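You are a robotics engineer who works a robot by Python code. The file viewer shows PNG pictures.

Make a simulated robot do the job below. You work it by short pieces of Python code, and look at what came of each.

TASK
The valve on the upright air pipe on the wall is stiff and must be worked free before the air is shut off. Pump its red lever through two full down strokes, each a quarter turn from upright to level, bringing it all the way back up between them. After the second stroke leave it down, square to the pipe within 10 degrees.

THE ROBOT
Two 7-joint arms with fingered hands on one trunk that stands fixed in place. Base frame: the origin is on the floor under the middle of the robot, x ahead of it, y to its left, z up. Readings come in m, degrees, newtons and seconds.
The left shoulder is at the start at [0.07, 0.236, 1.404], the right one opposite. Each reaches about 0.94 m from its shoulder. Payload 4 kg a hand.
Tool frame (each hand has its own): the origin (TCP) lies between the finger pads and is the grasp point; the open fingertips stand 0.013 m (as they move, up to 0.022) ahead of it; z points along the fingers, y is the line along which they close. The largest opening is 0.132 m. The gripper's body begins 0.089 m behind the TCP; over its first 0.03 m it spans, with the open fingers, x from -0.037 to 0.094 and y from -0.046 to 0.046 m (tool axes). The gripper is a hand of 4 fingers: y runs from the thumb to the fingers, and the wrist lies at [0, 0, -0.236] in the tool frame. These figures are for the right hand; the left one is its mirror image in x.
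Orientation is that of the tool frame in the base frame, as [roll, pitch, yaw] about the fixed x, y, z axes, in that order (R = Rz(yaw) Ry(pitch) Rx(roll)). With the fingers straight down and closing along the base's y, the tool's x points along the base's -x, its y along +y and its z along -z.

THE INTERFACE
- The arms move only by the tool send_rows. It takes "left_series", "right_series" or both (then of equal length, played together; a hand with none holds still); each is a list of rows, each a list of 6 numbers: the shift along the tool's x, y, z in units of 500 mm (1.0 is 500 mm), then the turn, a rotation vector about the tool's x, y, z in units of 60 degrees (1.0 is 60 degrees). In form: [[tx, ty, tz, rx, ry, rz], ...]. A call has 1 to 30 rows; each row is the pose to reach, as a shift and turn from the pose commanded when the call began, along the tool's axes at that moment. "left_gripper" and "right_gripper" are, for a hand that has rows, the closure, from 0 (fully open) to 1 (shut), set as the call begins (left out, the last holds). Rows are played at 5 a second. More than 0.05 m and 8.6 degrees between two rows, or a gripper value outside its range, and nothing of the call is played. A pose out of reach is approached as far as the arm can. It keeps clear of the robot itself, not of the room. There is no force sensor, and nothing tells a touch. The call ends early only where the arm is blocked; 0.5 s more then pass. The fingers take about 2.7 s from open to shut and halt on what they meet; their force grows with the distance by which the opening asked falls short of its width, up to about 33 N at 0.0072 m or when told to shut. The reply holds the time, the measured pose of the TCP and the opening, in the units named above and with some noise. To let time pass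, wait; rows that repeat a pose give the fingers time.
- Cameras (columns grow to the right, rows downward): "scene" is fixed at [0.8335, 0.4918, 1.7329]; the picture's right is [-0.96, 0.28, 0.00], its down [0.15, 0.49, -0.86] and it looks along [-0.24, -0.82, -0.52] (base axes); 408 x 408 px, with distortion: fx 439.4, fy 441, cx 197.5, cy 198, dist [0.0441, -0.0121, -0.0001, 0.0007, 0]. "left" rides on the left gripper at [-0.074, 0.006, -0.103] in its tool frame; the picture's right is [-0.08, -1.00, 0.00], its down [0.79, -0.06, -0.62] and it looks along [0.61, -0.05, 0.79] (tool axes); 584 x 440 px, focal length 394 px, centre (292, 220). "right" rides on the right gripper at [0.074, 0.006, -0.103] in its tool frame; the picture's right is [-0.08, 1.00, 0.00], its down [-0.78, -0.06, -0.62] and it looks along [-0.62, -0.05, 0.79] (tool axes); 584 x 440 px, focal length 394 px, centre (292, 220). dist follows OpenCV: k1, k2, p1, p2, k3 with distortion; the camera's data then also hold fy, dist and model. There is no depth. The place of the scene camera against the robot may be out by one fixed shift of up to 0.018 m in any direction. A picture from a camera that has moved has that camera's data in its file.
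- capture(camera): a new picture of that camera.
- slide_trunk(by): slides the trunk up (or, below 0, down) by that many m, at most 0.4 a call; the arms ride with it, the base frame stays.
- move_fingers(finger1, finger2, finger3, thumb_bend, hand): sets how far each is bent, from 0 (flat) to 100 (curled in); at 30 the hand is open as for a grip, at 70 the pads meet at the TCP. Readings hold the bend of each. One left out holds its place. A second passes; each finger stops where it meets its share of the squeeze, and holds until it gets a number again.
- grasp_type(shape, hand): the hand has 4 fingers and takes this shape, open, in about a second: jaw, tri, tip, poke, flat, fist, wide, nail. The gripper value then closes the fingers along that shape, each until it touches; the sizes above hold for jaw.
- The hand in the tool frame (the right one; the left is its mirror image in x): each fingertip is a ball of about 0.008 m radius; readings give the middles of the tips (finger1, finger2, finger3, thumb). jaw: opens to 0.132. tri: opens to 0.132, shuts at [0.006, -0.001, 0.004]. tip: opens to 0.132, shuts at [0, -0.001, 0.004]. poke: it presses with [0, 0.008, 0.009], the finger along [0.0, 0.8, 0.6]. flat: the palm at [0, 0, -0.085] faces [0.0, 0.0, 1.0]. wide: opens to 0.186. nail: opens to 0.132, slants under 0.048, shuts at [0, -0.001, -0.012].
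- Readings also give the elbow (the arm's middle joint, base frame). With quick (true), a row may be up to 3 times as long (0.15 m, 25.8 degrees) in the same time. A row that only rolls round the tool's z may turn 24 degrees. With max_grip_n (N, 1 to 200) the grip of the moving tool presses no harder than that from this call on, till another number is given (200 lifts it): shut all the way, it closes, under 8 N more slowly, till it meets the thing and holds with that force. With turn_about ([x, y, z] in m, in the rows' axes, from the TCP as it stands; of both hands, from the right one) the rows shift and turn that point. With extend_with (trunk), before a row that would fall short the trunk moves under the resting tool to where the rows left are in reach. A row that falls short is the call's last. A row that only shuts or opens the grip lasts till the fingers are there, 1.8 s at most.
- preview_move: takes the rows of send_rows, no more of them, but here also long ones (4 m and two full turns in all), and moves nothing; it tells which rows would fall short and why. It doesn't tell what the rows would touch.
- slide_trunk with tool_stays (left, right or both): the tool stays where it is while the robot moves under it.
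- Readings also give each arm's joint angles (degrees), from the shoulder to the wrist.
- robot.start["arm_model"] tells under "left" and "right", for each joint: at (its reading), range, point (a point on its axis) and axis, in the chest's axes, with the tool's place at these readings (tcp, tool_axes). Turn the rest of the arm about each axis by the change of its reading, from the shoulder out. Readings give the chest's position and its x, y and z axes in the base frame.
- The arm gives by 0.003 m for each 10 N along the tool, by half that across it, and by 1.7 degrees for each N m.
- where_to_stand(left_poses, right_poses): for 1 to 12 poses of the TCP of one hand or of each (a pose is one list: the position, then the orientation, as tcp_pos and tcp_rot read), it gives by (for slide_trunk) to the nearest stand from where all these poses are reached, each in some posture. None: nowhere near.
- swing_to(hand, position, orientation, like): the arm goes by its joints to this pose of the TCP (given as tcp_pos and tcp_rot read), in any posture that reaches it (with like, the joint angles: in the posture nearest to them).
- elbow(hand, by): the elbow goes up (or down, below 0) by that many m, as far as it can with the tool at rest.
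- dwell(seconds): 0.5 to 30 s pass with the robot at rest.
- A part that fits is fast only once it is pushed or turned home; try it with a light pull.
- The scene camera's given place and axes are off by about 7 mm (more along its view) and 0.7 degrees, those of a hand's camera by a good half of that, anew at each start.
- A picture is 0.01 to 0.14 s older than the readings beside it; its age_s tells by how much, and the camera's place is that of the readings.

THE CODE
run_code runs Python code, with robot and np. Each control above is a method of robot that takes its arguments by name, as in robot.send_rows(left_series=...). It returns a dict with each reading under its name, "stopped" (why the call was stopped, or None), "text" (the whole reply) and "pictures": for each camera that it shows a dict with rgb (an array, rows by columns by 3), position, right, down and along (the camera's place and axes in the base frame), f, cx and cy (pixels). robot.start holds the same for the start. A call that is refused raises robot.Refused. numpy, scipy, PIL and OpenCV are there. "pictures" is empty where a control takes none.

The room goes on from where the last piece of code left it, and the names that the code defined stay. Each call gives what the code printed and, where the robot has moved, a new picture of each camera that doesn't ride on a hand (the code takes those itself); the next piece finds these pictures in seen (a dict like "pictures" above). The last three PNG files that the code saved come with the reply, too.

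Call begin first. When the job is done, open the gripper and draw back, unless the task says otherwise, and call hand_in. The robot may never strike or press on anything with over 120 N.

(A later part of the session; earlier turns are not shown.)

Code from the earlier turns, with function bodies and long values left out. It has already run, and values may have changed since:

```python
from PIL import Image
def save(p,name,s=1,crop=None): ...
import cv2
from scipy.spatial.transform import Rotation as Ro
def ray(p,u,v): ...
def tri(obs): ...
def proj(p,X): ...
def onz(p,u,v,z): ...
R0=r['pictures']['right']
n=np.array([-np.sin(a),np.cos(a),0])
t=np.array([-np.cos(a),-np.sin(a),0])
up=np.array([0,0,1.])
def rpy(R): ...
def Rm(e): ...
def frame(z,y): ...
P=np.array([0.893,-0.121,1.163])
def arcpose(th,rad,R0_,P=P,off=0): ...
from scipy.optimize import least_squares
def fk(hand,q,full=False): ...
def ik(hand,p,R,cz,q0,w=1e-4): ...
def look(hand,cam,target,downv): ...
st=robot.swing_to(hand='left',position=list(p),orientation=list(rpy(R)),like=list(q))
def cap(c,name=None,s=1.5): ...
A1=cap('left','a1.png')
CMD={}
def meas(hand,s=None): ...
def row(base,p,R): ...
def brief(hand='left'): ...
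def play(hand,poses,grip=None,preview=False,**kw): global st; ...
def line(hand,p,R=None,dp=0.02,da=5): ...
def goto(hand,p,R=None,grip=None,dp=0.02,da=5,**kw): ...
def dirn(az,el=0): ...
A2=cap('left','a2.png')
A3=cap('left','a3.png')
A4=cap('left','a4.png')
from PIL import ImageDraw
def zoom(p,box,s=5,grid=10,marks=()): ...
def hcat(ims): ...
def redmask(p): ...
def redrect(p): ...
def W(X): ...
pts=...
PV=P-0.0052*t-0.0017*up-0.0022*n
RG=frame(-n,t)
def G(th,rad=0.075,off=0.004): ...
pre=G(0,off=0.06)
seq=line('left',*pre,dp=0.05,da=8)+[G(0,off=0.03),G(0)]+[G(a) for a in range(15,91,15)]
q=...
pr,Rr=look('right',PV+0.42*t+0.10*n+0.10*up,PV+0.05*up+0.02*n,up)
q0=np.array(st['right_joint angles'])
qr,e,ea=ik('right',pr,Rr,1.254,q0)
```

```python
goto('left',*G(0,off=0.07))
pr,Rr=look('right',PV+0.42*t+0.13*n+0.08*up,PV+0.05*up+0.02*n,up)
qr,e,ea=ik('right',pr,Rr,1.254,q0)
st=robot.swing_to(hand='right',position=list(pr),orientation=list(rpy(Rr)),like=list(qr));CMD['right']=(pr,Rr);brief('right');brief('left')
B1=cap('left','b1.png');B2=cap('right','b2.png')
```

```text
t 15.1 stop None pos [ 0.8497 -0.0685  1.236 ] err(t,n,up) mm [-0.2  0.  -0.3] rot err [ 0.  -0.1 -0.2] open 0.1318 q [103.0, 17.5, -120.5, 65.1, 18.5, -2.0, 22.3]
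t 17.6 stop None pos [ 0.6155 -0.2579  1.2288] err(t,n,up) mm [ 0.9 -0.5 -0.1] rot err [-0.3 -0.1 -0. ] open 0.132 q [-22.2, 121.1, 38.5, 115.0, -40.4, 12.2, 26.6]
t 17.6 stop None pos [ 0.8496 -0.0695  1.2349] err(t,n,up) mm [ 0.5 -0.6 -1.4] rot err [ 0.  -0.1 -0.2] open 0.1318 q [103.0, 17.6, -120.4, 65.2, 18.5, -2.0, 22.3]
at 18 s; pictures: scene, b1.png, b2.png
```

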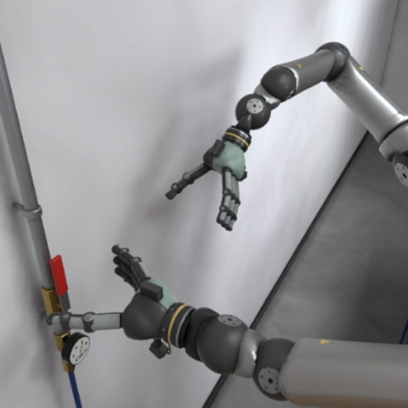

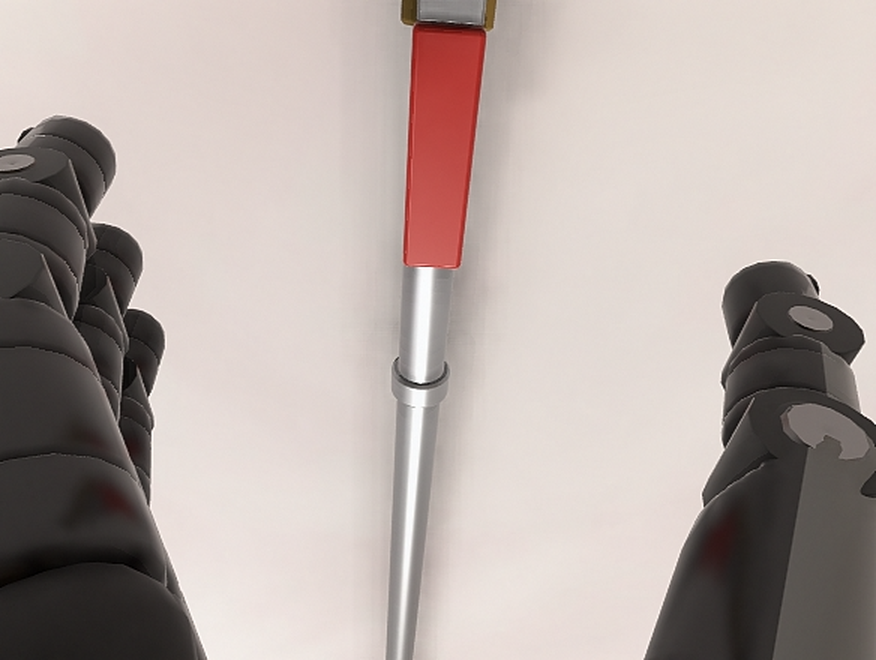

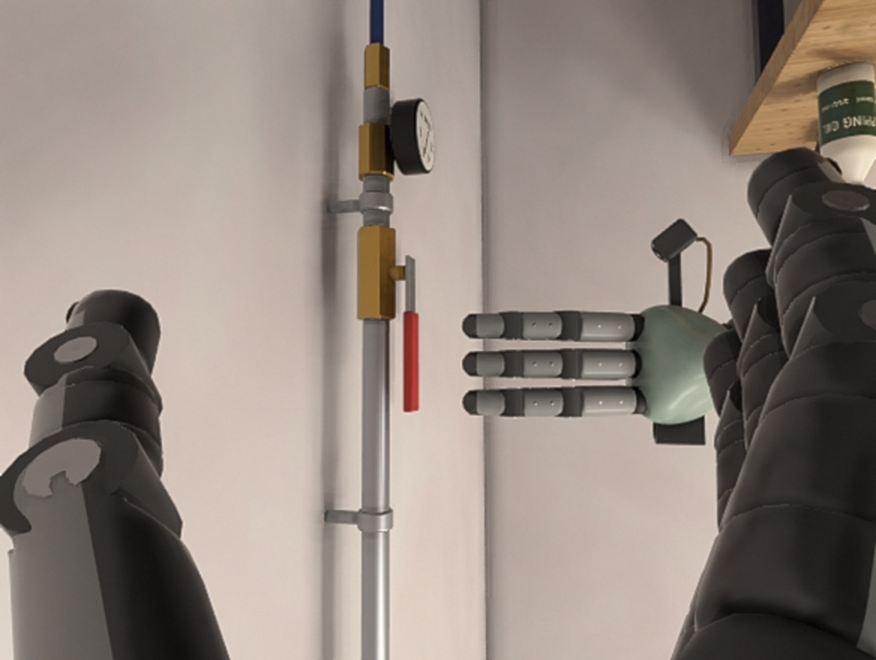

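```python
play('left',[CMD['left']]*3,grip=0.6);print(st['left_fingertips'],st['left_bend'])
def levpts(th):
    Q=Ro.from_rotvec(-n*np.radians(th)).as_matrix()
    return [PV+Q@(up*r_+t*w)+n*0.0032 for r_ in(0.030,0.1043) for w in(-0.0097,0.0097)]+[PV]
def tips(hand='left'):
    pm,Rmm=meas(hand);return [pm+Rmm@np.array(x) for x in st[hand+'_fingertips']]
def look2(th,name='z.png'):
    global B1,B2
    B1=cap('left');B2=cap('right')
    M=levpts(th)+tips()
    hcat([zoom(B1,(100,0,484,440),2,0,[proj(B1,x) for x in M]),zoom(B2,(210,110,370,330),4,0,[proj(B2,x) for x in M])]).save(name)
look2(0)
```

```text
t 20.6 stop None pos [ 0.8498 -0.0688  1.2373] err(t,n,up) mm [-0.1 -0.3  1. ] rot err [-0.1 -0.1 -0.2] open 0.0515 q [103.2, 17.8, -120.4, 65.6, 18.4, -2.2, 22.2]
[[-0.0227, 0.0337, 0.0044], [-0.0007, 0.0345, 0.0044], [0.024, 0.0335, 0.0049], [0.0007, -0.0343, 0.0044]] [54.0, 54.0, 54.0, 54.0]
at 21 s; pictures: scene, z.png
```

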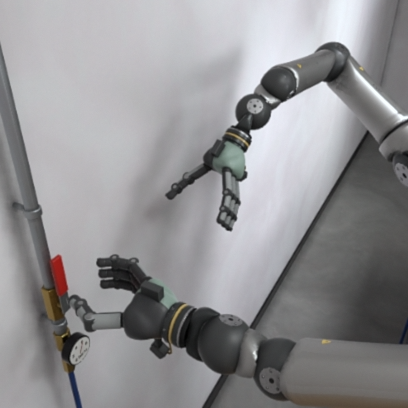

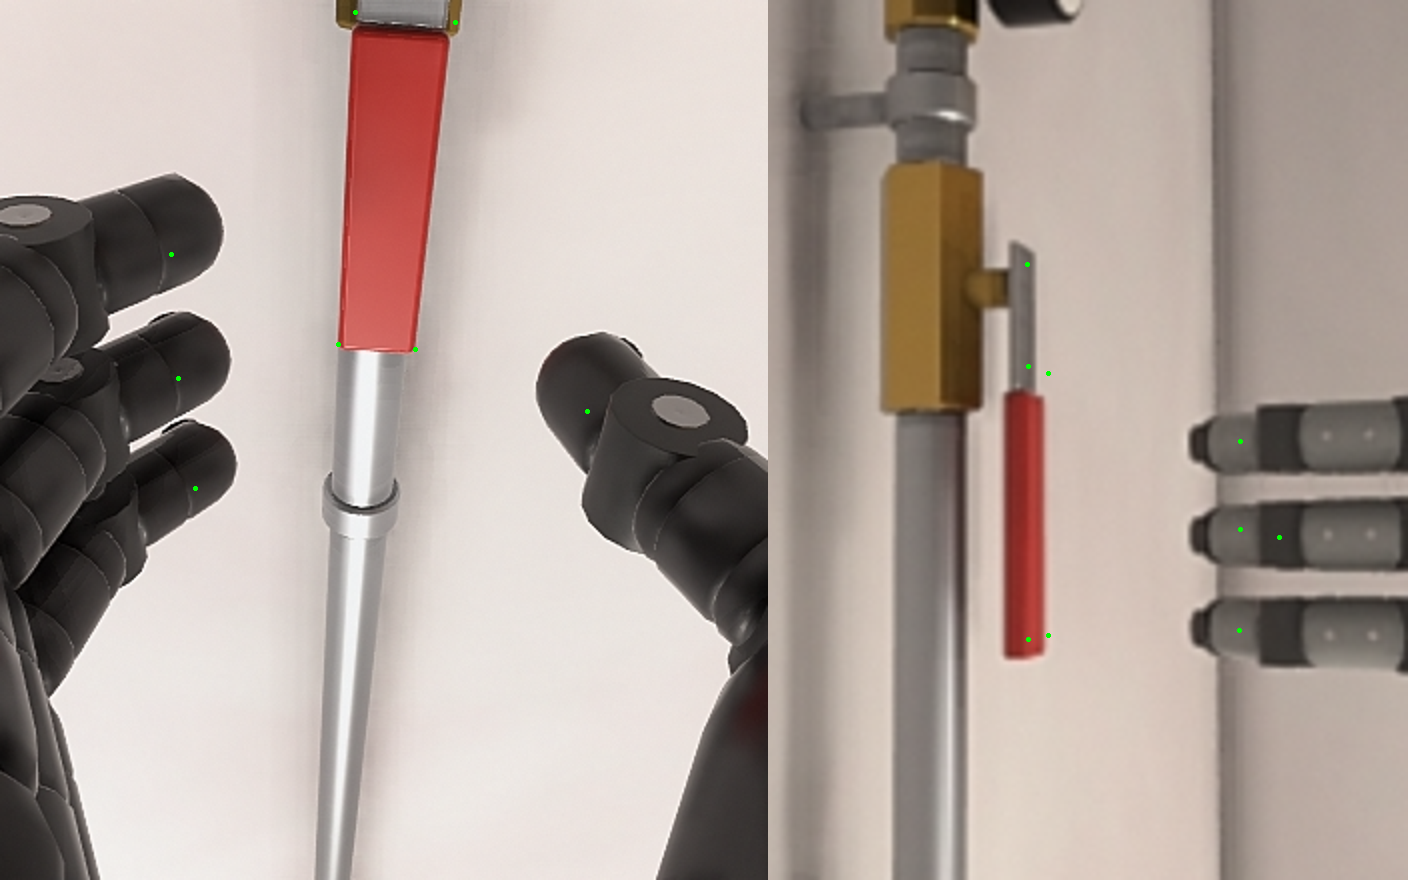

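```python
tg=PV+0.04*up
V=[look('left',tg+0.24*n,tg,-t),look('left',tg+0.24*n,tg,t)]
V2=[G(90,rad=0.0,off=0.09),G(-60,rad=0.0,off=0.09),G(0,rad=0.0,off=0.09)]
goto('left',*G(0,rad=0.02,off=0.10))
Cs=[]
for th in(90,0,-80):
    pp,RR=G(th,rad=-0.02,off=0.10);pp=pp+up*0.035
    sq=line('left',pp,RR,da=8);txt=play('left',sq,preview=True);print(txt)
    if txt.startswith('every'):
        play('left',sq);robot.dwell(seconds=0.5);Cs.append(cap('left'))
hcat([Image.fromarray(c['rgb']) for c in Cs]).save('z.png')
```

```text
t 21.9 stop None pos [ 0.8284 -0.0454  1.1814] err(t,n,up) mm [-1.   1.4  0.1] rot err [ 0.  -0.1 -0.2] open 0.0515 q [100.4, 22.0, -123.6, 72.0, 24.2, -5.2, 18.2]
every row is in reach
left fingertips at the last pose, as now bent (base frame): [[0.863, -0.021, 1.162], [0.847, -0.037, 1.162], [0.83, -0.053, 1.162], [0.846, -0.036, 1.231]]
t 24.7 stop None pos [ 0.8403 -0.0347  1.1964] err(t,n,up) mm [3.  0.8 0.1] rot err [-0.1  0.   0. ] open 0.0515 q [102.9, 21.1, -126.8, 69.0, 25.1, -3.1, -67.7]
every row is in reach
left fingertips at the last pose, as now bent (base frame): [[0.808, -0.074, 1.153], [0.808, -0.074, 1.176], [0.808, -0.074, 1.199], [0.857, -0.026, 1.176]]
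t 28.1 stop None pos [ 0.8274 -0.047   1.1749] err(t,n,up) mm [ 0.8  1.  -1.4] rot err [-0.3 -0.3 -0.3] open 0.0515 q [85.6, 26.7, -95.6, 73.5, 8.4, -0.9, -1.5]
every row is in reach
left fingertips at the last pose, as now bent (base frame): [[0.798, -0.084, 1.222], [0.814, -0.069, 1.226], [0.83, -0.053, 1.23], [0.822, -0.06, 1.158]]
t 31.1 stop None pos [ 0.8141 -0.0606  1.1921] err(t,n,up) mm [ 0.1  0.5 -0.7] rot err [ 0.2  0.1 -0. ] open 0.0515 q [72.4, 25.1, -69.4, 77.1, -7.5, -4.5, 61.5]
at 32 s; pictures: scene, z.png
```

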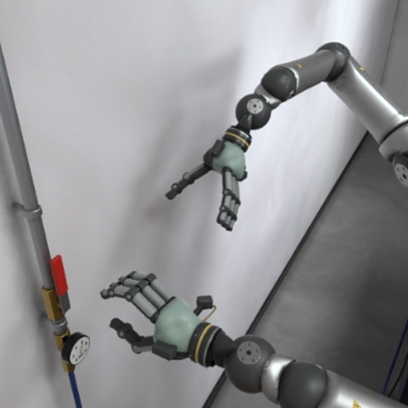

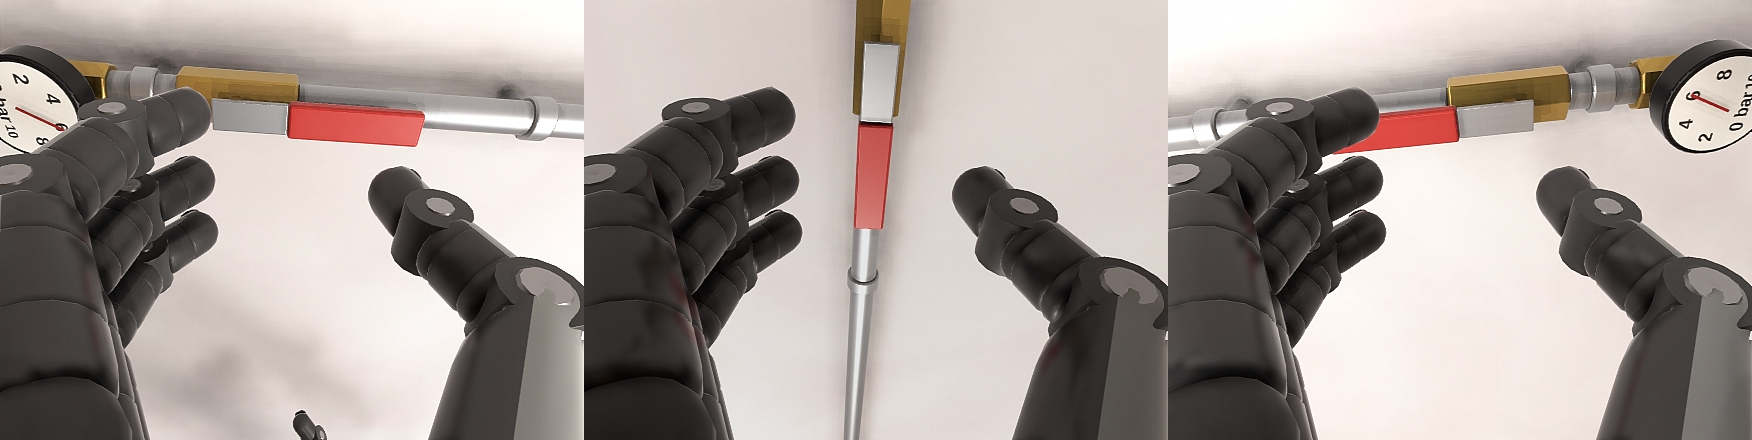

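```python
def vcat(ims):
    W_=max(i.width for i in ims);H=sum(i.height for i in ims);o=Image.new('RGB',(W_,H));y=0
    for i in ims:o.paste(i,(0,y));y+=i.height
    return o
vcat([zoom(Cs[0],(200,80,440,160),5),zoom(Cs[2],(150,80,390,165),5)]).save('z.png')
hcat([zoom(Cs[1],(255,30,335,240),5),zoom(B1,(255,0,335,190),5)]).save('z2.png')
```

```text
at 32 s; pictures: z.png, z2.png
```

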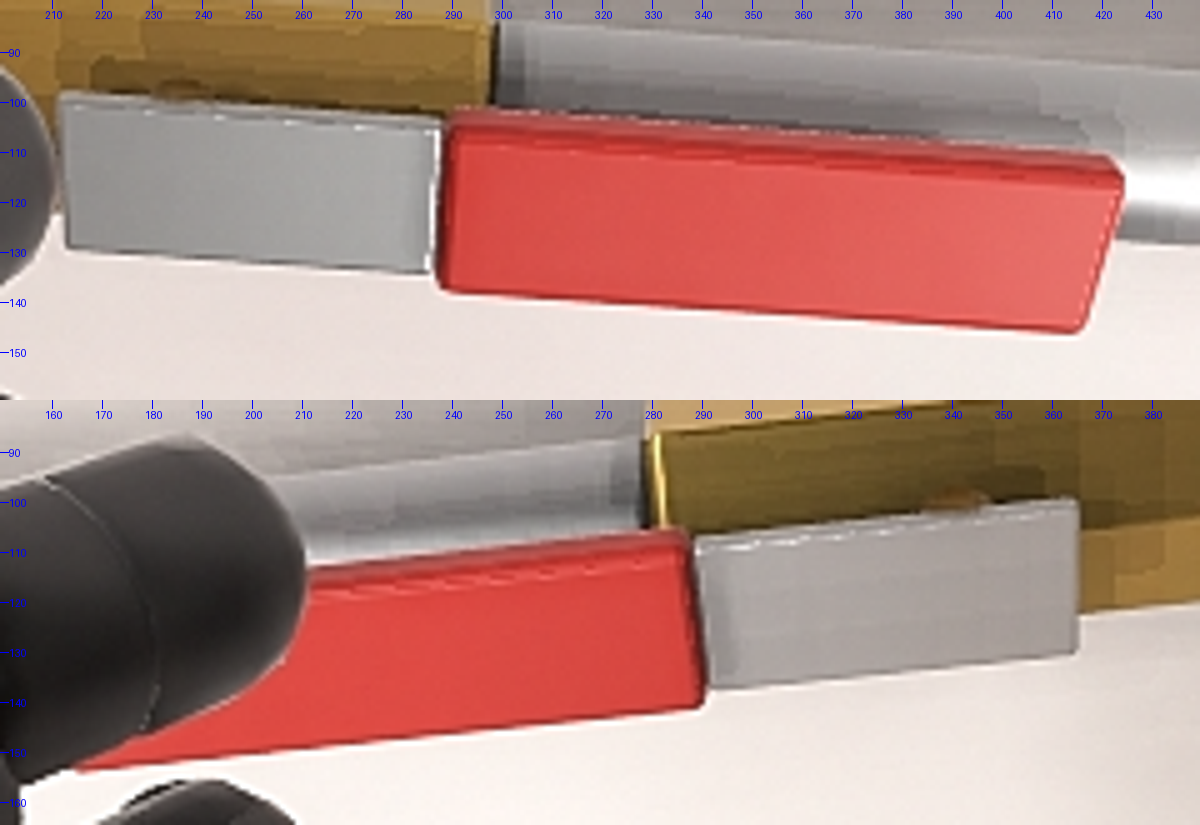

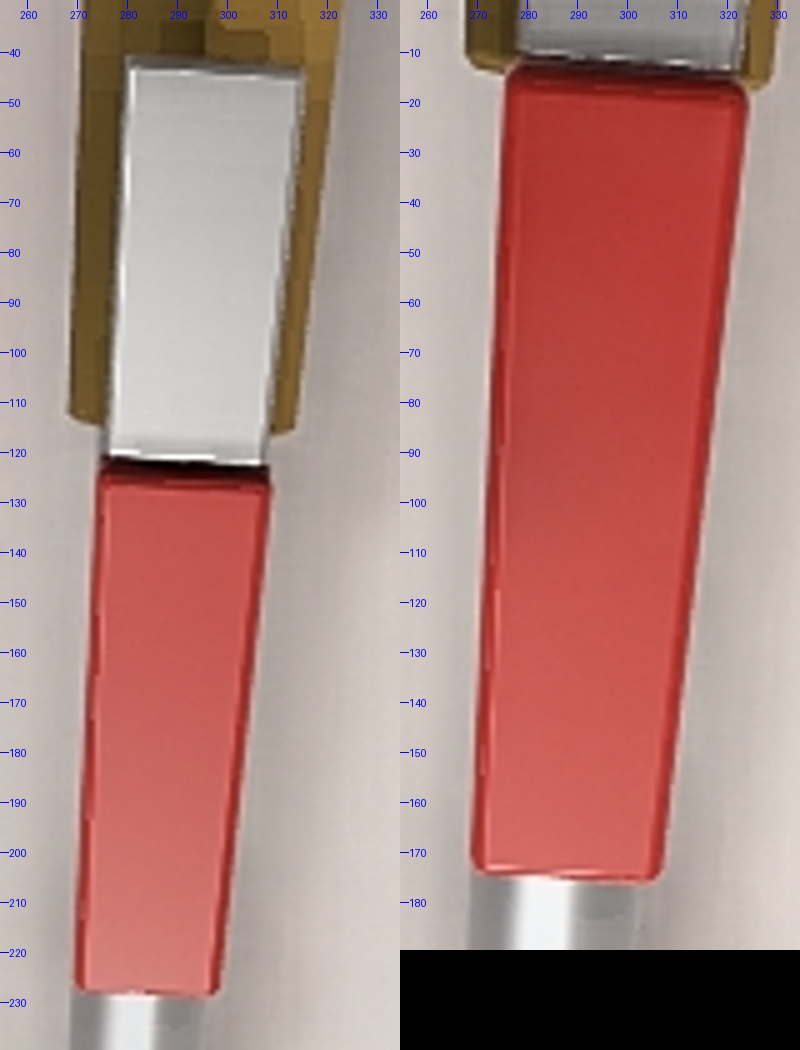

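```python
names=['steel end R','steel end L','red low R','red low L','red top R','red top L']
O={k:list(pts[k]) for k in names}
for k,uv in zip(names,[(212.5,129.2),(211.3,100),(287,138),(288.7,104.5),(416,146.5),(424.8,114.5)]):O[k].append((Cs[0],*uv))
for k,uv in zip(names,[(365,100),(365.2,130),(287.3,108.5),(290.7,140.7)]):O[k].append((Cs[2],*uv))
for k,uv in zip(names,[(280,42.5),(315.3,44.3),(274,124.5),(309,126),(269.5,228.3),(298.3,229)]):O[k].append((Cs[1],*uv))
for k,uv in zip(names[2:],[(275.5,15.5),(324.7,18),(268.8,174.8),(306.7,176.3)]):O[k].append((B1,*uv))
def fix(p,x):
    Rc=np.column_stack([p['right'],p['down'],p['along']]);q=dict(p);q['position']=p['position']+Rc@x[:3]
    Rc=Rc@Ro.from_rotvec(x[3:6]).as_matrix();q['right'],q['down'],q['along']=Rc.T;return q
cams=[A2,A3,A4,B1]+Cs;ci={id(c):i for i,c in enumerate(cams)}
def res(x):
    o=[x[:3]/0.003,x[3:6]/np.radians(0.4)]
    e=x[24:].reshape(-1,6);o.append((e/np.array([.0006]*3+[np.radians(.08)]*3)).ravel())
    for i,k in enumerate(names):
        for p_,u,v in O[k]:o.append((proj(fix(p_,x[:6]+e[ci[id(p_)]]),x[6+3*i:9+3*i])-[u,v])/0.6)
    return np.concatenate(o)
x0=np.r_[np.zeros(6),np.concatenate([tri(O[k])[0] for k in names]),np.zeros(6*len(cams))]
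s=least_squares(res,x0,x_scale=0.001);XL=s.x[:6];print(XL[:3]*1000,np.degrees(XL[3:]),np.sqrt(np.mean(s.fun**2)))
for i,k in enumerate(names):print(k,W(s.x[6+3*i:9+3*i]))
print('stem',W(tri([(fix(Cs[0],XL),236.5,97),(fix(Cs[2],XL),340.7,98)])[0]))
```

```text
[-0.0609  3.0387 -4.7636] [-0.2327 -0.0842  0.1693] 0.5445323118214965
steel end R [  4.3  -0.9 -10.3]
steel end L [-13.4  -0.9 -10.4]
red low R [ 5.2  1.6 32.5]
red low L [-14.6   1.   32.3]
red top R [  4.7   1.7 107.8]
red top L [-14.9   1.2 107.5]
stem [ -3.9 -31.3  -0.6]
at 32 s; pictures: none, as the robot has not moved
```

```python
PV=P-0.0048*t+0.0018*up-0.0018*n
def G(th,rad=0.075,off=0.0035): return arcpose(th,rad,RG,PV,off)
goto('left',*G(0,off=0.05),da=8)
goto('left',*G(0),dp=0.008)
def levpts(th):
    Q=Ro.from_rotvec(-n*np.radians(th)).as_matrix()
    return [PV+Q@(up*r_+t*w)+n*0.0032 for r_ in(0.0306,0.1058) for w in(-0.0098,0.0098)]+[PV]
def look2(th,name='z.png'):
    global B1,B2
    B1=fix(cap('left'),XL);B2=cap('right')
    M=levpts(th)+tips()
    hcat([zoom(B1,(100,0,484,440),2,0,[proj(B1,x) for x in M]),zoom(B2,(210,110,370,330),4,0,[proj(B2,x) for x in M])]).save(name)
look2(0)
```

```text
t 34.1 stop None pos [ 0.8647 -0.083   1.2395] err(t,n,up) mm [-1.3 -1.2 -0.3] rot err [-0.2 -0.2  0.4] open 0.0515 q [91.5, 17.4, -95.0, 60.2, 3.5, 3.2, 3.1]
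t 35.8 stop None pos [ 0.8953 -0.1158  1.2405] err(t,n,up) mm [-0.5  0.4  0.7] rot err [-0.1 -0.   0. ] open 0.0515 q [90.6, 6.5, -94.0, 42.8, 3.0, 9.7, 3.2]
at 36 s; pictures: scene, z.png
```

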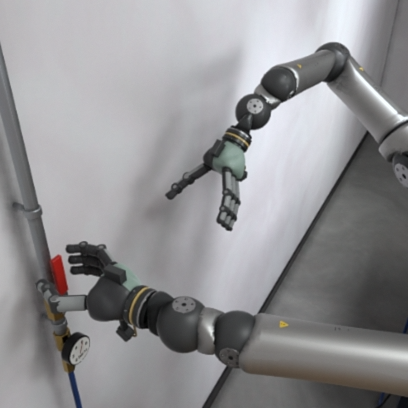

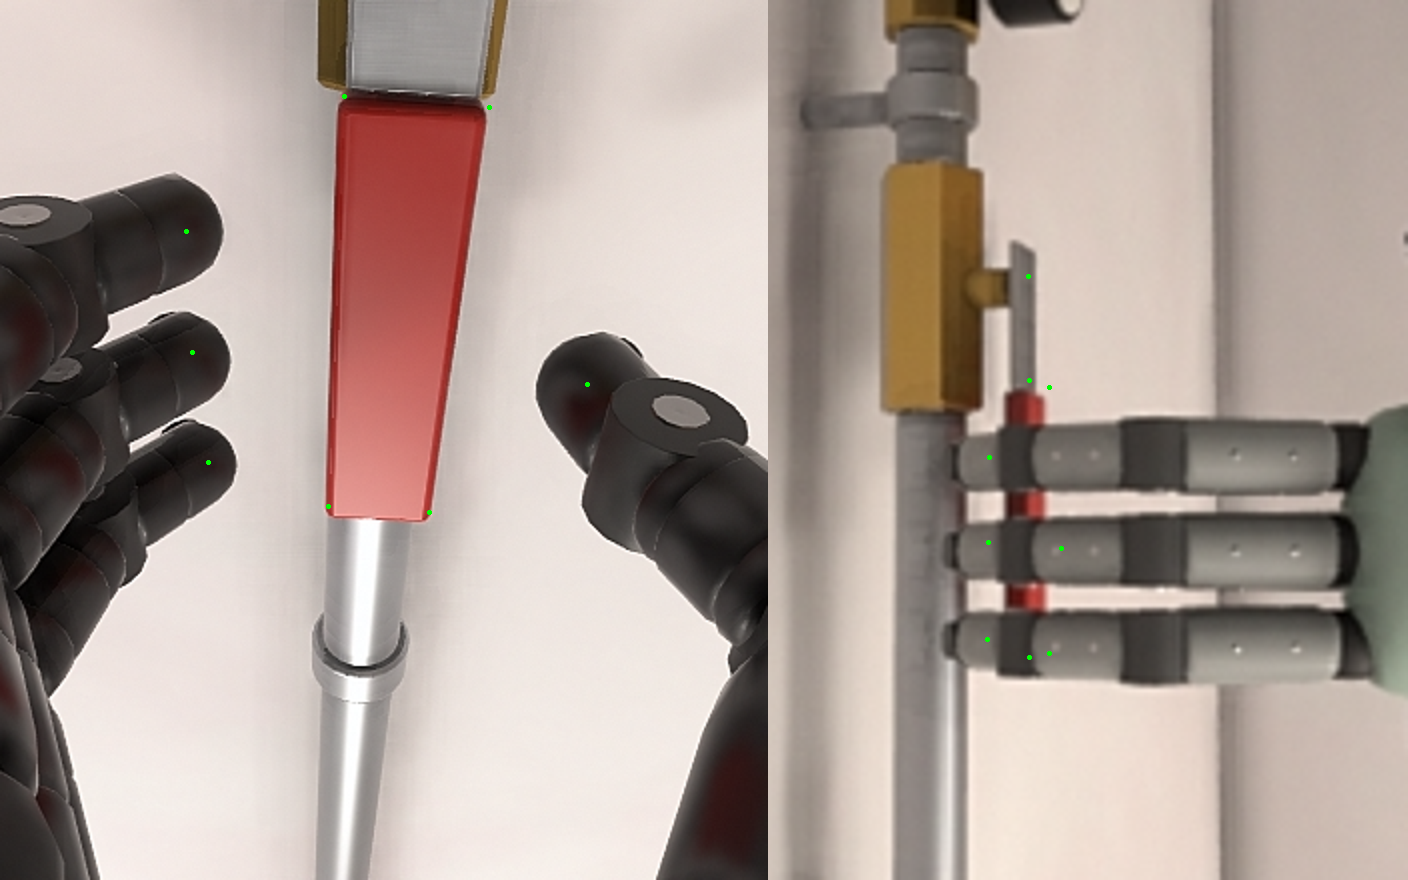

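```python
play('left',[G(0)]*6,grip=1.0);print(st['left_fingertips'],st['left_bend'])
st=robot.dwell(seconds=0.5);brief();print(st['left_fingertips'],st['left_bend'])
look2(0)
```

```text
t 38.7 stop None pos [ 0.8959 -0.1164  1.2401] err(t,n,up) mm [-0.5 -0.4  0.3] rot err [-0.3 -0.2  0.1] open 0.0171 q [90.6, 6.3, -94.0, 42.5, 3.0, 10.0, 3.2]
[[-0.0228, 0.0148, 0.0048], [0.0002, 0.0147, 0.0045], [0.0226, 0.0157, 0.0047], [0.0, -0.0165, 0.0024]] [66.0, 66.0, 66.0, 65.0]
t 39.2 stop None pos [ 0.8959 -0.1164  1.2401] err(t,n,up) mm [-0.5 -0.4  0.3] rot err [-0.4 -0.2  0.1] open 0.0171 q [90.6, 6.3, -94.0, 42.5, 3.0, 10.0, 3.2]
[[-0.0228, 0.0148, 0.0048], [0.0002, 0.0147, 0.0045], [0.0226, 0.0157, 0.0047], [0.0, -0.0165, 0.0024]] [66.0, 66.0, 66.0, 65.0]
at 39 s; pictures: scene, z.png
```

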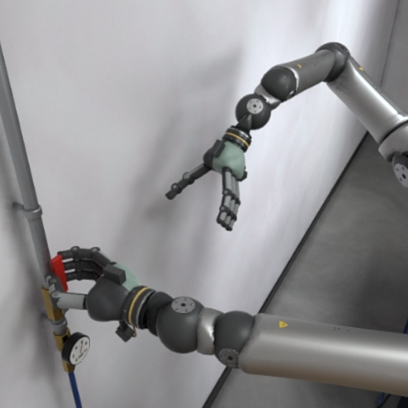

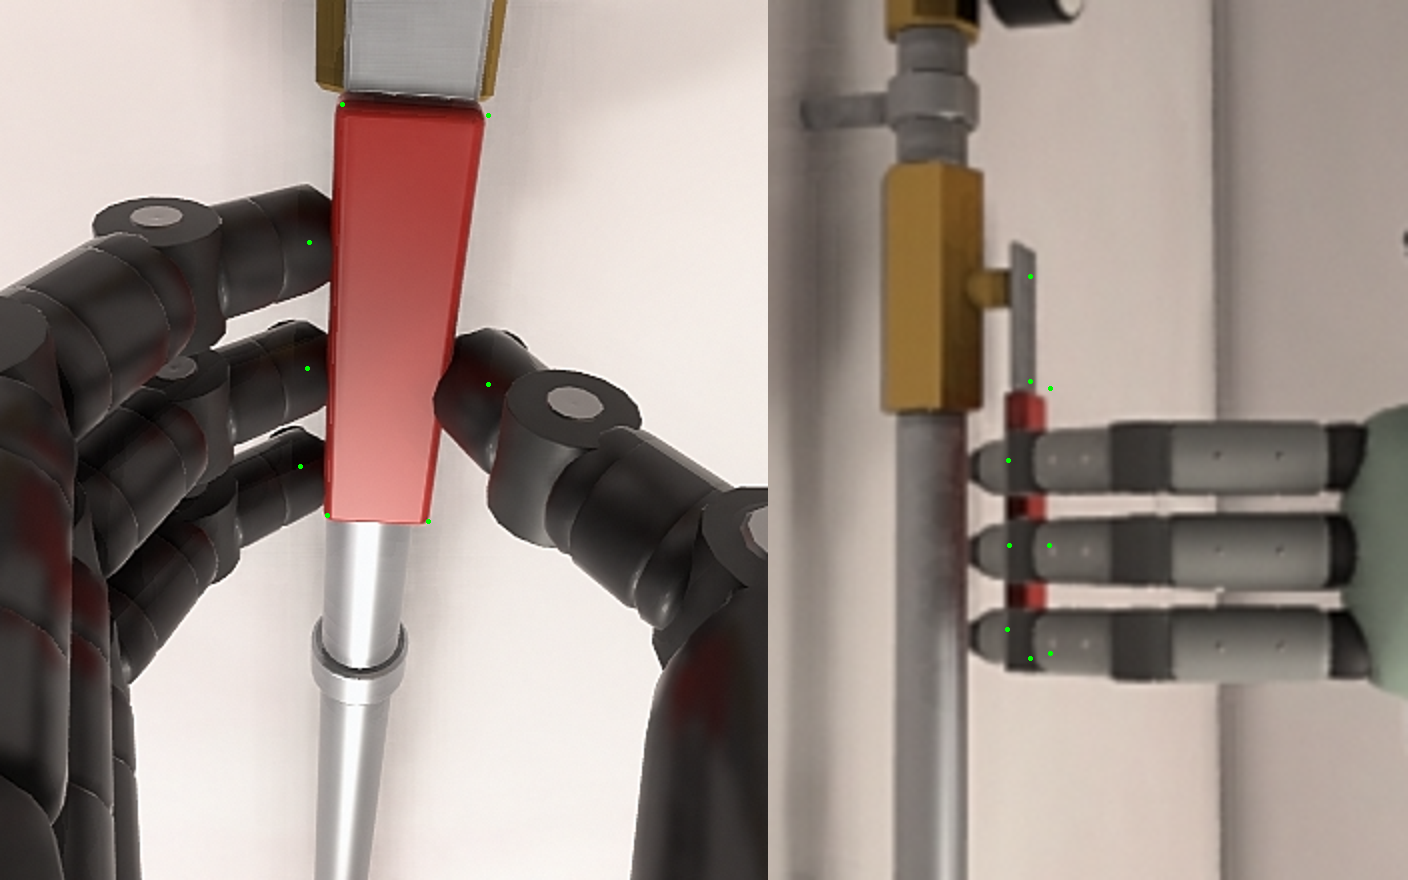

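```python
def G(th,rad=0.075,off=0.0013): return arcpose(th,rad,RG,PV,off)
play('left',[CMD['left']]*3,grip=0.72)
play('left',[G(0)]*2)
play('left',[G(0)]*5,grip=1.0);print(st['left_fingertips'],st['left_bend'])
look2(0,'z0.png')
play('left',[G(a) for a in(1,2,3,4,4)]);print(st['left_fingertips'],st['left_bend'])
look2(4)
```

```text
t 41.0 stop None pos [ 0.8957 -0.1149  1.2401] err(t,n,up) mm [-1.4  0.8  0.3] rot err [-0.2 -0.2  0.1] open 0.0367 q [90.6, 6.5, -94.1, 42.8, 3.0, 9.7, 3.2]
t 41.7 stop None pos [ 0.8969 -0.1199  1.2401] err(t,n,up) mm [ 1.2 -1.4  0.3] rot err [-0.1 -0.2  0.2] open 0.0367 q [90.5, 5.5, -94.0, 41.2, 3.0, 10.3, 3.2]
t 43.9 stop None pos [ 0.8986 -0.1192  1.2392] err(t,n,up) mm [-0.5 -2.1 -0.6] rot err [-0.1 -0.1  0.1] open 0.0168 q [90.4, 5.2, -94.0, 40.7, 3.0, 10.4, 3.2]
[[-0.0233, 0.0134, 0.0055], [0.0005, 0.014, 0.0047], [0.0232, 0.0146, 0.0056], [0.0002, -0.0171, 0.002]] [66.0, 66.0, 67.0, 64.0]
t 45.1 stop None pos [ 0.8967 -0.1203  1.239 ] err(t,n,up) mm [-3.6 -1.6 -0.6] rot err [ 0.3 -0.  -0.3] open 0.0169 q [90.9, 5.7, -95.3, 42.5, 3.8, 8.7, 0.7]
[[-0.0229, 0.0143, 0.0047], [0.0005, 0.014, 0.0047], [0.0227, 0.0123, 0.0055], [0.0002, -0.0171, 0.002]] [66.0, 67.0, 67.0, 64.0]
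at 45 s; pictures: scene, z0.png, z.png
```

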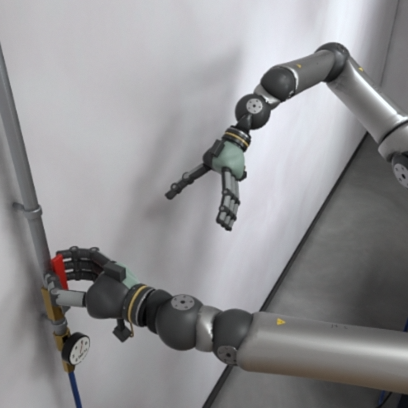

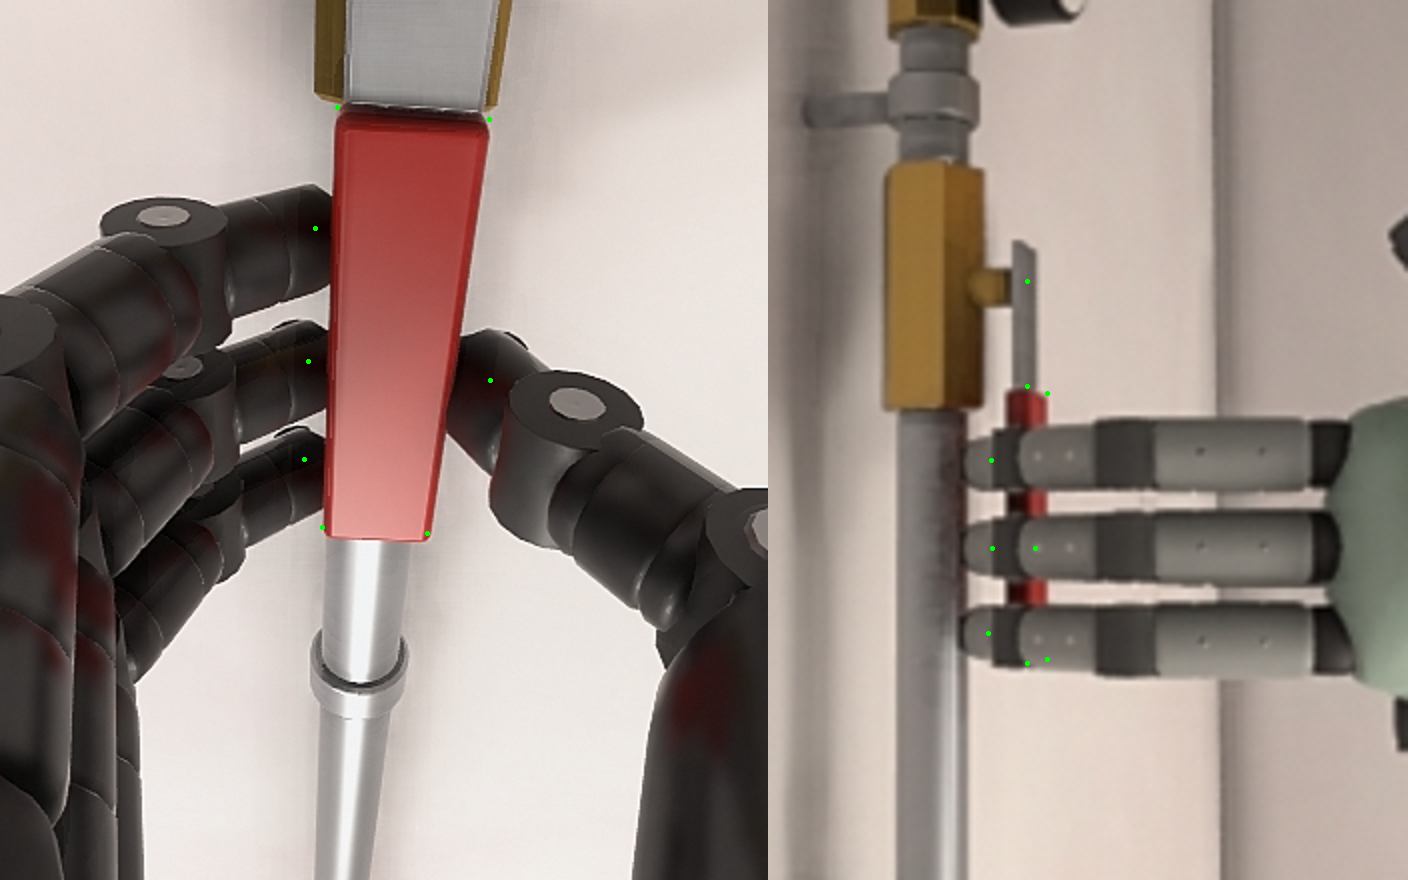

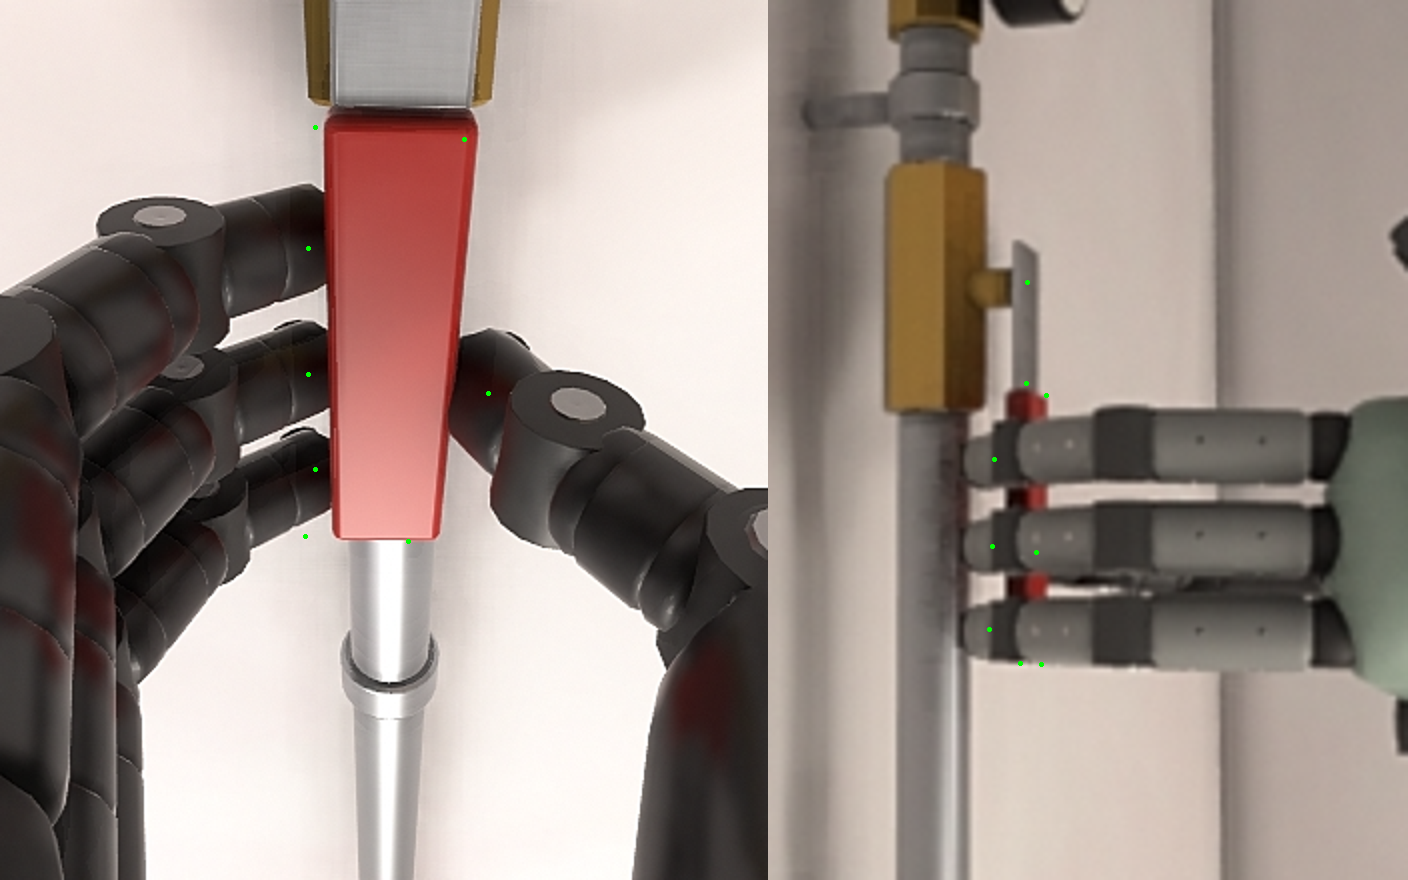

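```python
def levang():
    # lever angle from the point between thumb and middle finger
    T=tips();m=(T[1]+T[3])/2-PV
    return round(np.degrees(np.arctan2(m@t,m@up)),1),round(1000*np.hypot(m@t,m@up),1),round(1000*(m@n),1)
print(levang())
play('left',[G(a) for a in(5,6,7,7,7)]);print(st['left_fingertips'],st['left_bend'],levang())
look2(levang()[0])
```

```text
(np.float64(0.1), np.float64(74.6), np.float64(-3.6))
t 46.1 stop None pos [ 0.8937 -0.1227  1.2387] err(t,n,up) mm [-3.7 -1.2 -0.5] rot err [ 0.3 -0.1 -0.3] open 0.0163 q [91.3, 5.9, -96.5, 43.3, 4.4, 8.0, -1.2]
[[-0.0232, 0.0142, 0.0052], [0.0005, 0.014, 0.0047], [0.0227, 0.0123, 0.0055], [0.0002, -0.0171, 0.002]] [66.0, 67.0, 67.0, 64.0] (np.float64(3.0), np.float64(74.5), np.float64(-3.3))
at 46 s; pictures: scene, z.png
```

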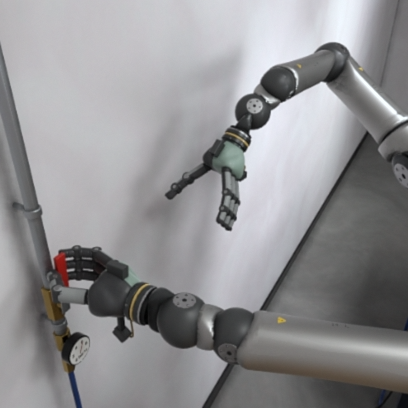

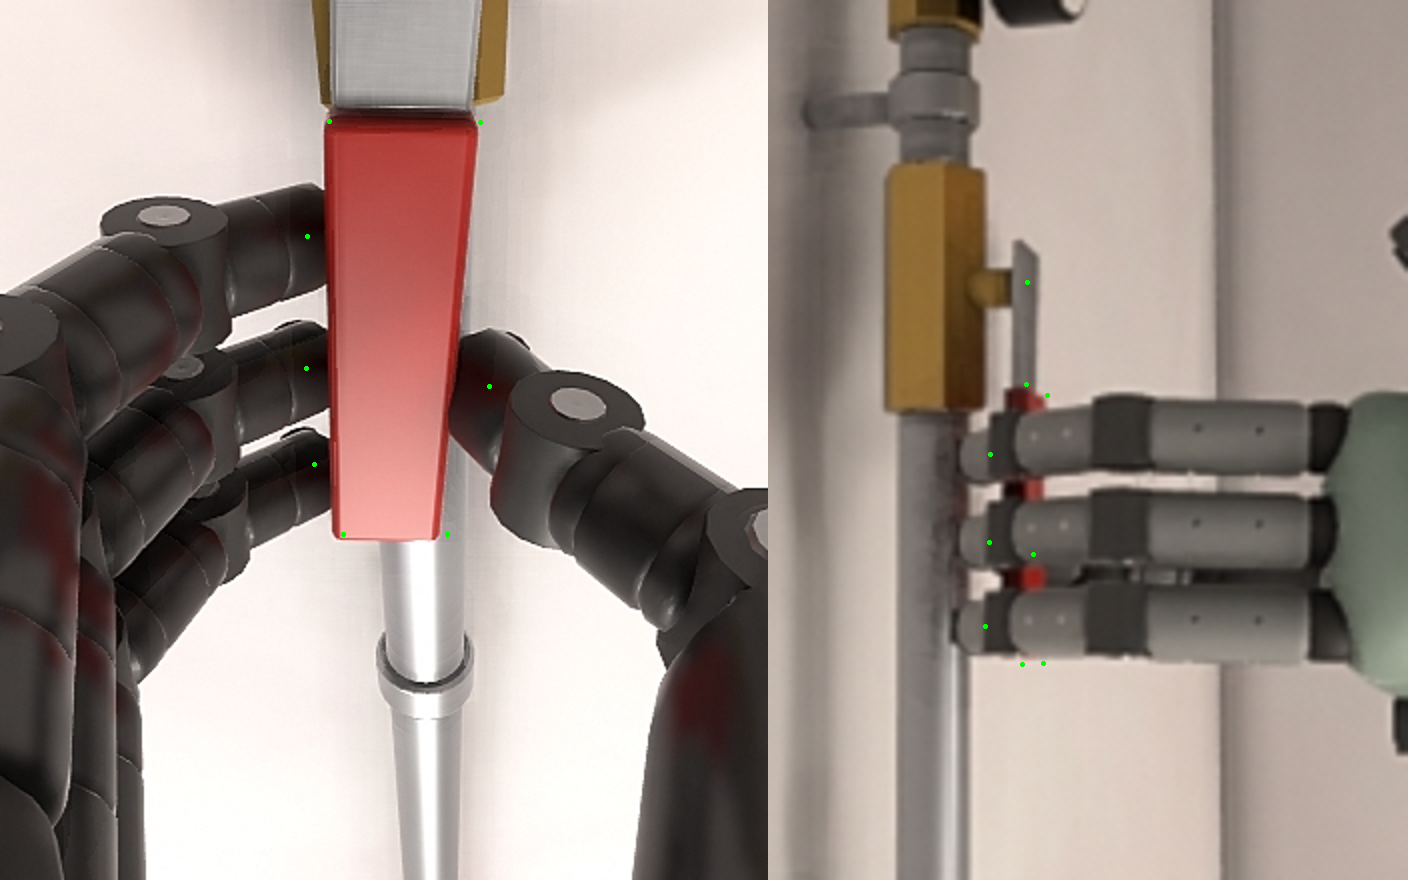

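```python
play('left',[G(a) for a in list(np.arange(9,48.1,3))+[48]]);print(st['left_fingertips'],st['left_bend'],levang())
look2(levang()[0]+1)
```

```text
t 49.4 stop None pos [ 0.8624 -0.1564  1.2169] err(t,n,up) mm [-4.3 -3.6  1.9] rot err [ 0.6 -0.1 -0.4] open 0.0166 q [97.5, 5.3, -115.8, 52.9, 15.3, -3.3, -26.8]
[[-0.0232, 0.0142, 0.0052], [0.0005, 0.014, 0.0047], [0.0227, 0.0123, 0.0055], [0.0002, -0.0171, 0.002]] [66.0, 67.0, 68.0, 64.0] (np.float64(43.4), np.float64(73.6), np.float64(-5.7))
at 49 s; pictures: scene, z.png
```

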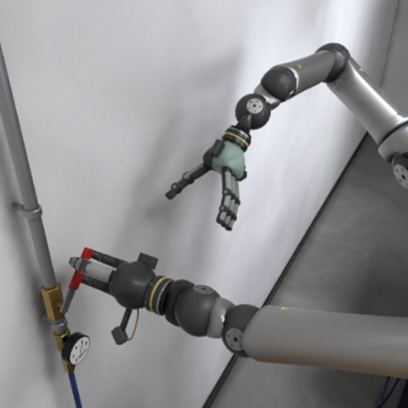

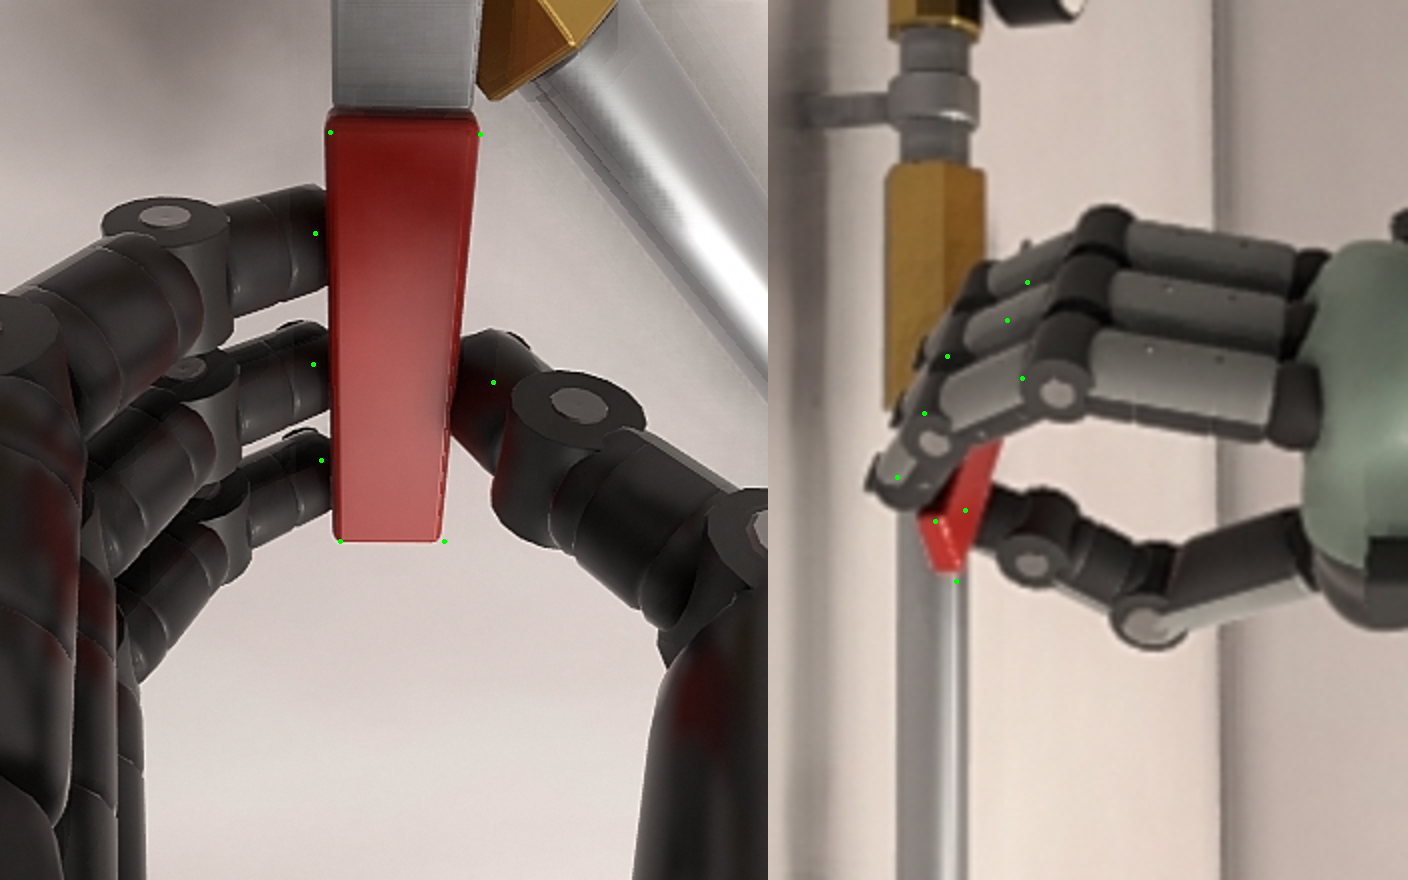

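```python
def G(th,rad=0.075,off=None):
    if off is None: off=0.0013-0.0015*np.sin(np.radians(th))
    return arcpose(th,rad,RG,PV,off)
play('left',[G(a) for a in list(np.arange(51,87.1,3))+[87]]);print(st['left_fingertips'],st['left_bend'],levang())
look2(levang()[0]+1)
```

```text
t 52.7 stop None pos [ 0.85   -0.1769  1.1722] err(t,n,up) mm [-0.3 -8.2  3.5] rot err [ 0.4  0.  -0. ] open 0.0138 q [97.0, 1.4, -126.6, 52.3, 22.6, -8.8, -59.6]
[[-0.0228, 0.0083, 0.0026], [0.0001, 0.0077, 0.0028], [0.0228, 0.0076, 0.0033], [-0.0001, -0.0142, 0.0006]] [70.0, 71.0, 71.0, 65.0] (np.float64(81.8), np.float64(75.2), np.float64(-10.1))
at 53 s; pictures: scene, z.png
```

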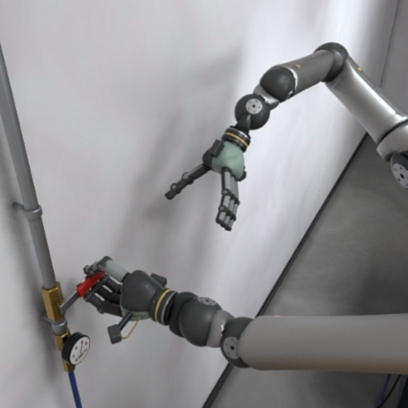

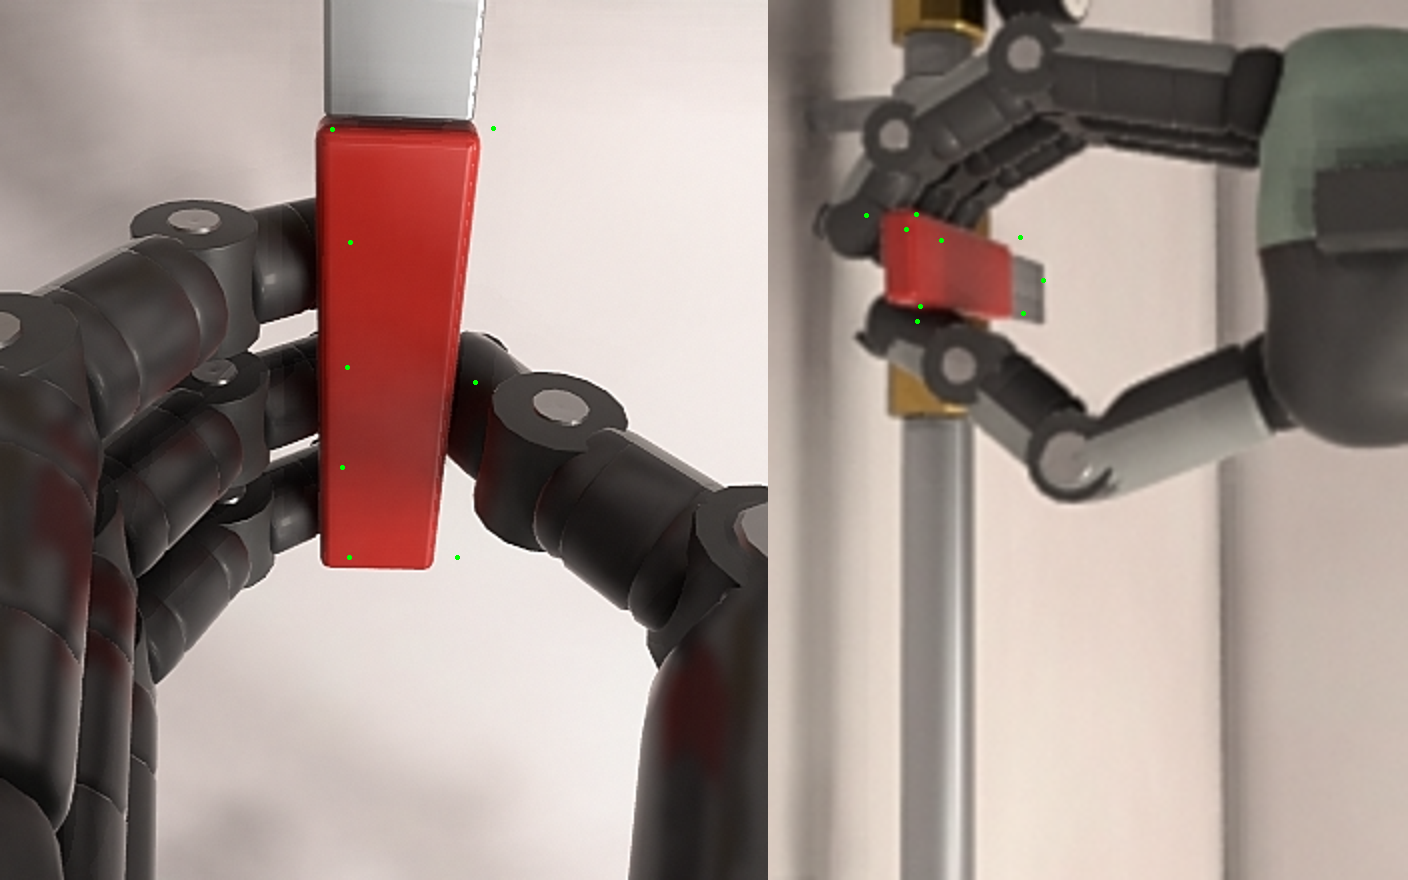

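```python
play('left',[G(a,off=-0.002) for a in (89,91,93,93)]);print(st['left_fingertips'],st['left_bend'],levang())
look2(90,'z0.png')
play('left',[G(92,off=-0.002),G(91,off=-0.002),G(90,off=-0.002)])
play('left',[CMD['left']]*3,grip=0.62)
play('left',[G(90,off=0.003)]*3)
look2(90)
```

```text
t 53.8 stop None pos [ 0.8497 -0.1781  1.1655] err(t,n,up) mm [ 0.7 -7.1  4.6] rot err [ 0.4 -0.2 -0.3] open 0.0139 q [95.4, 1.5, -124.5, 51.4, 22.1, -7.7, -67.6]
[[-0.0228, 0.0083, 0.0026], [0.0001, 0.0077, 0.0028], [0.0228, 0.0076, 0.0033], [-0.0001, -0.0142, 0.0006]] [70.0, 71.0, 71.0, 65.0] (np.float64(87.0), np.float64(75.9), np.float64(-10.7))
t 54.7 stop None pos [ 0.8499 -0.1782  1.1659] err(t,n,up) mm [ 0.6 -7.3  1.1] rot err [0.2 0.  0.1] open 0.0138 q [95.2, 1.9, -123.3, 51.8, 21.5, -7.4, -66.0]
t 56.7 stop None pos [ 0.8452 -0.1723  1.1651] err(t,n,up) mm [-0.2  0.2  0.3] rot err [0.  0.  0.1] open 0.051 q [95.4, 2.6, -123.5, 53.3, 21.4, -7.9, -66.2]
t 57.4 stop None pos [ 0.8405 -0.1701  1.1646] err(t,n,up) mm [ 1.7  0.1 -0.2] rot err [0.  0.  0.1] open 0.051 q [95.7, 3.4, -123.6, 54.9, 21.7, -8.5, -66.5]
at 57 s; pictures: scene, z0.png, z.png
```

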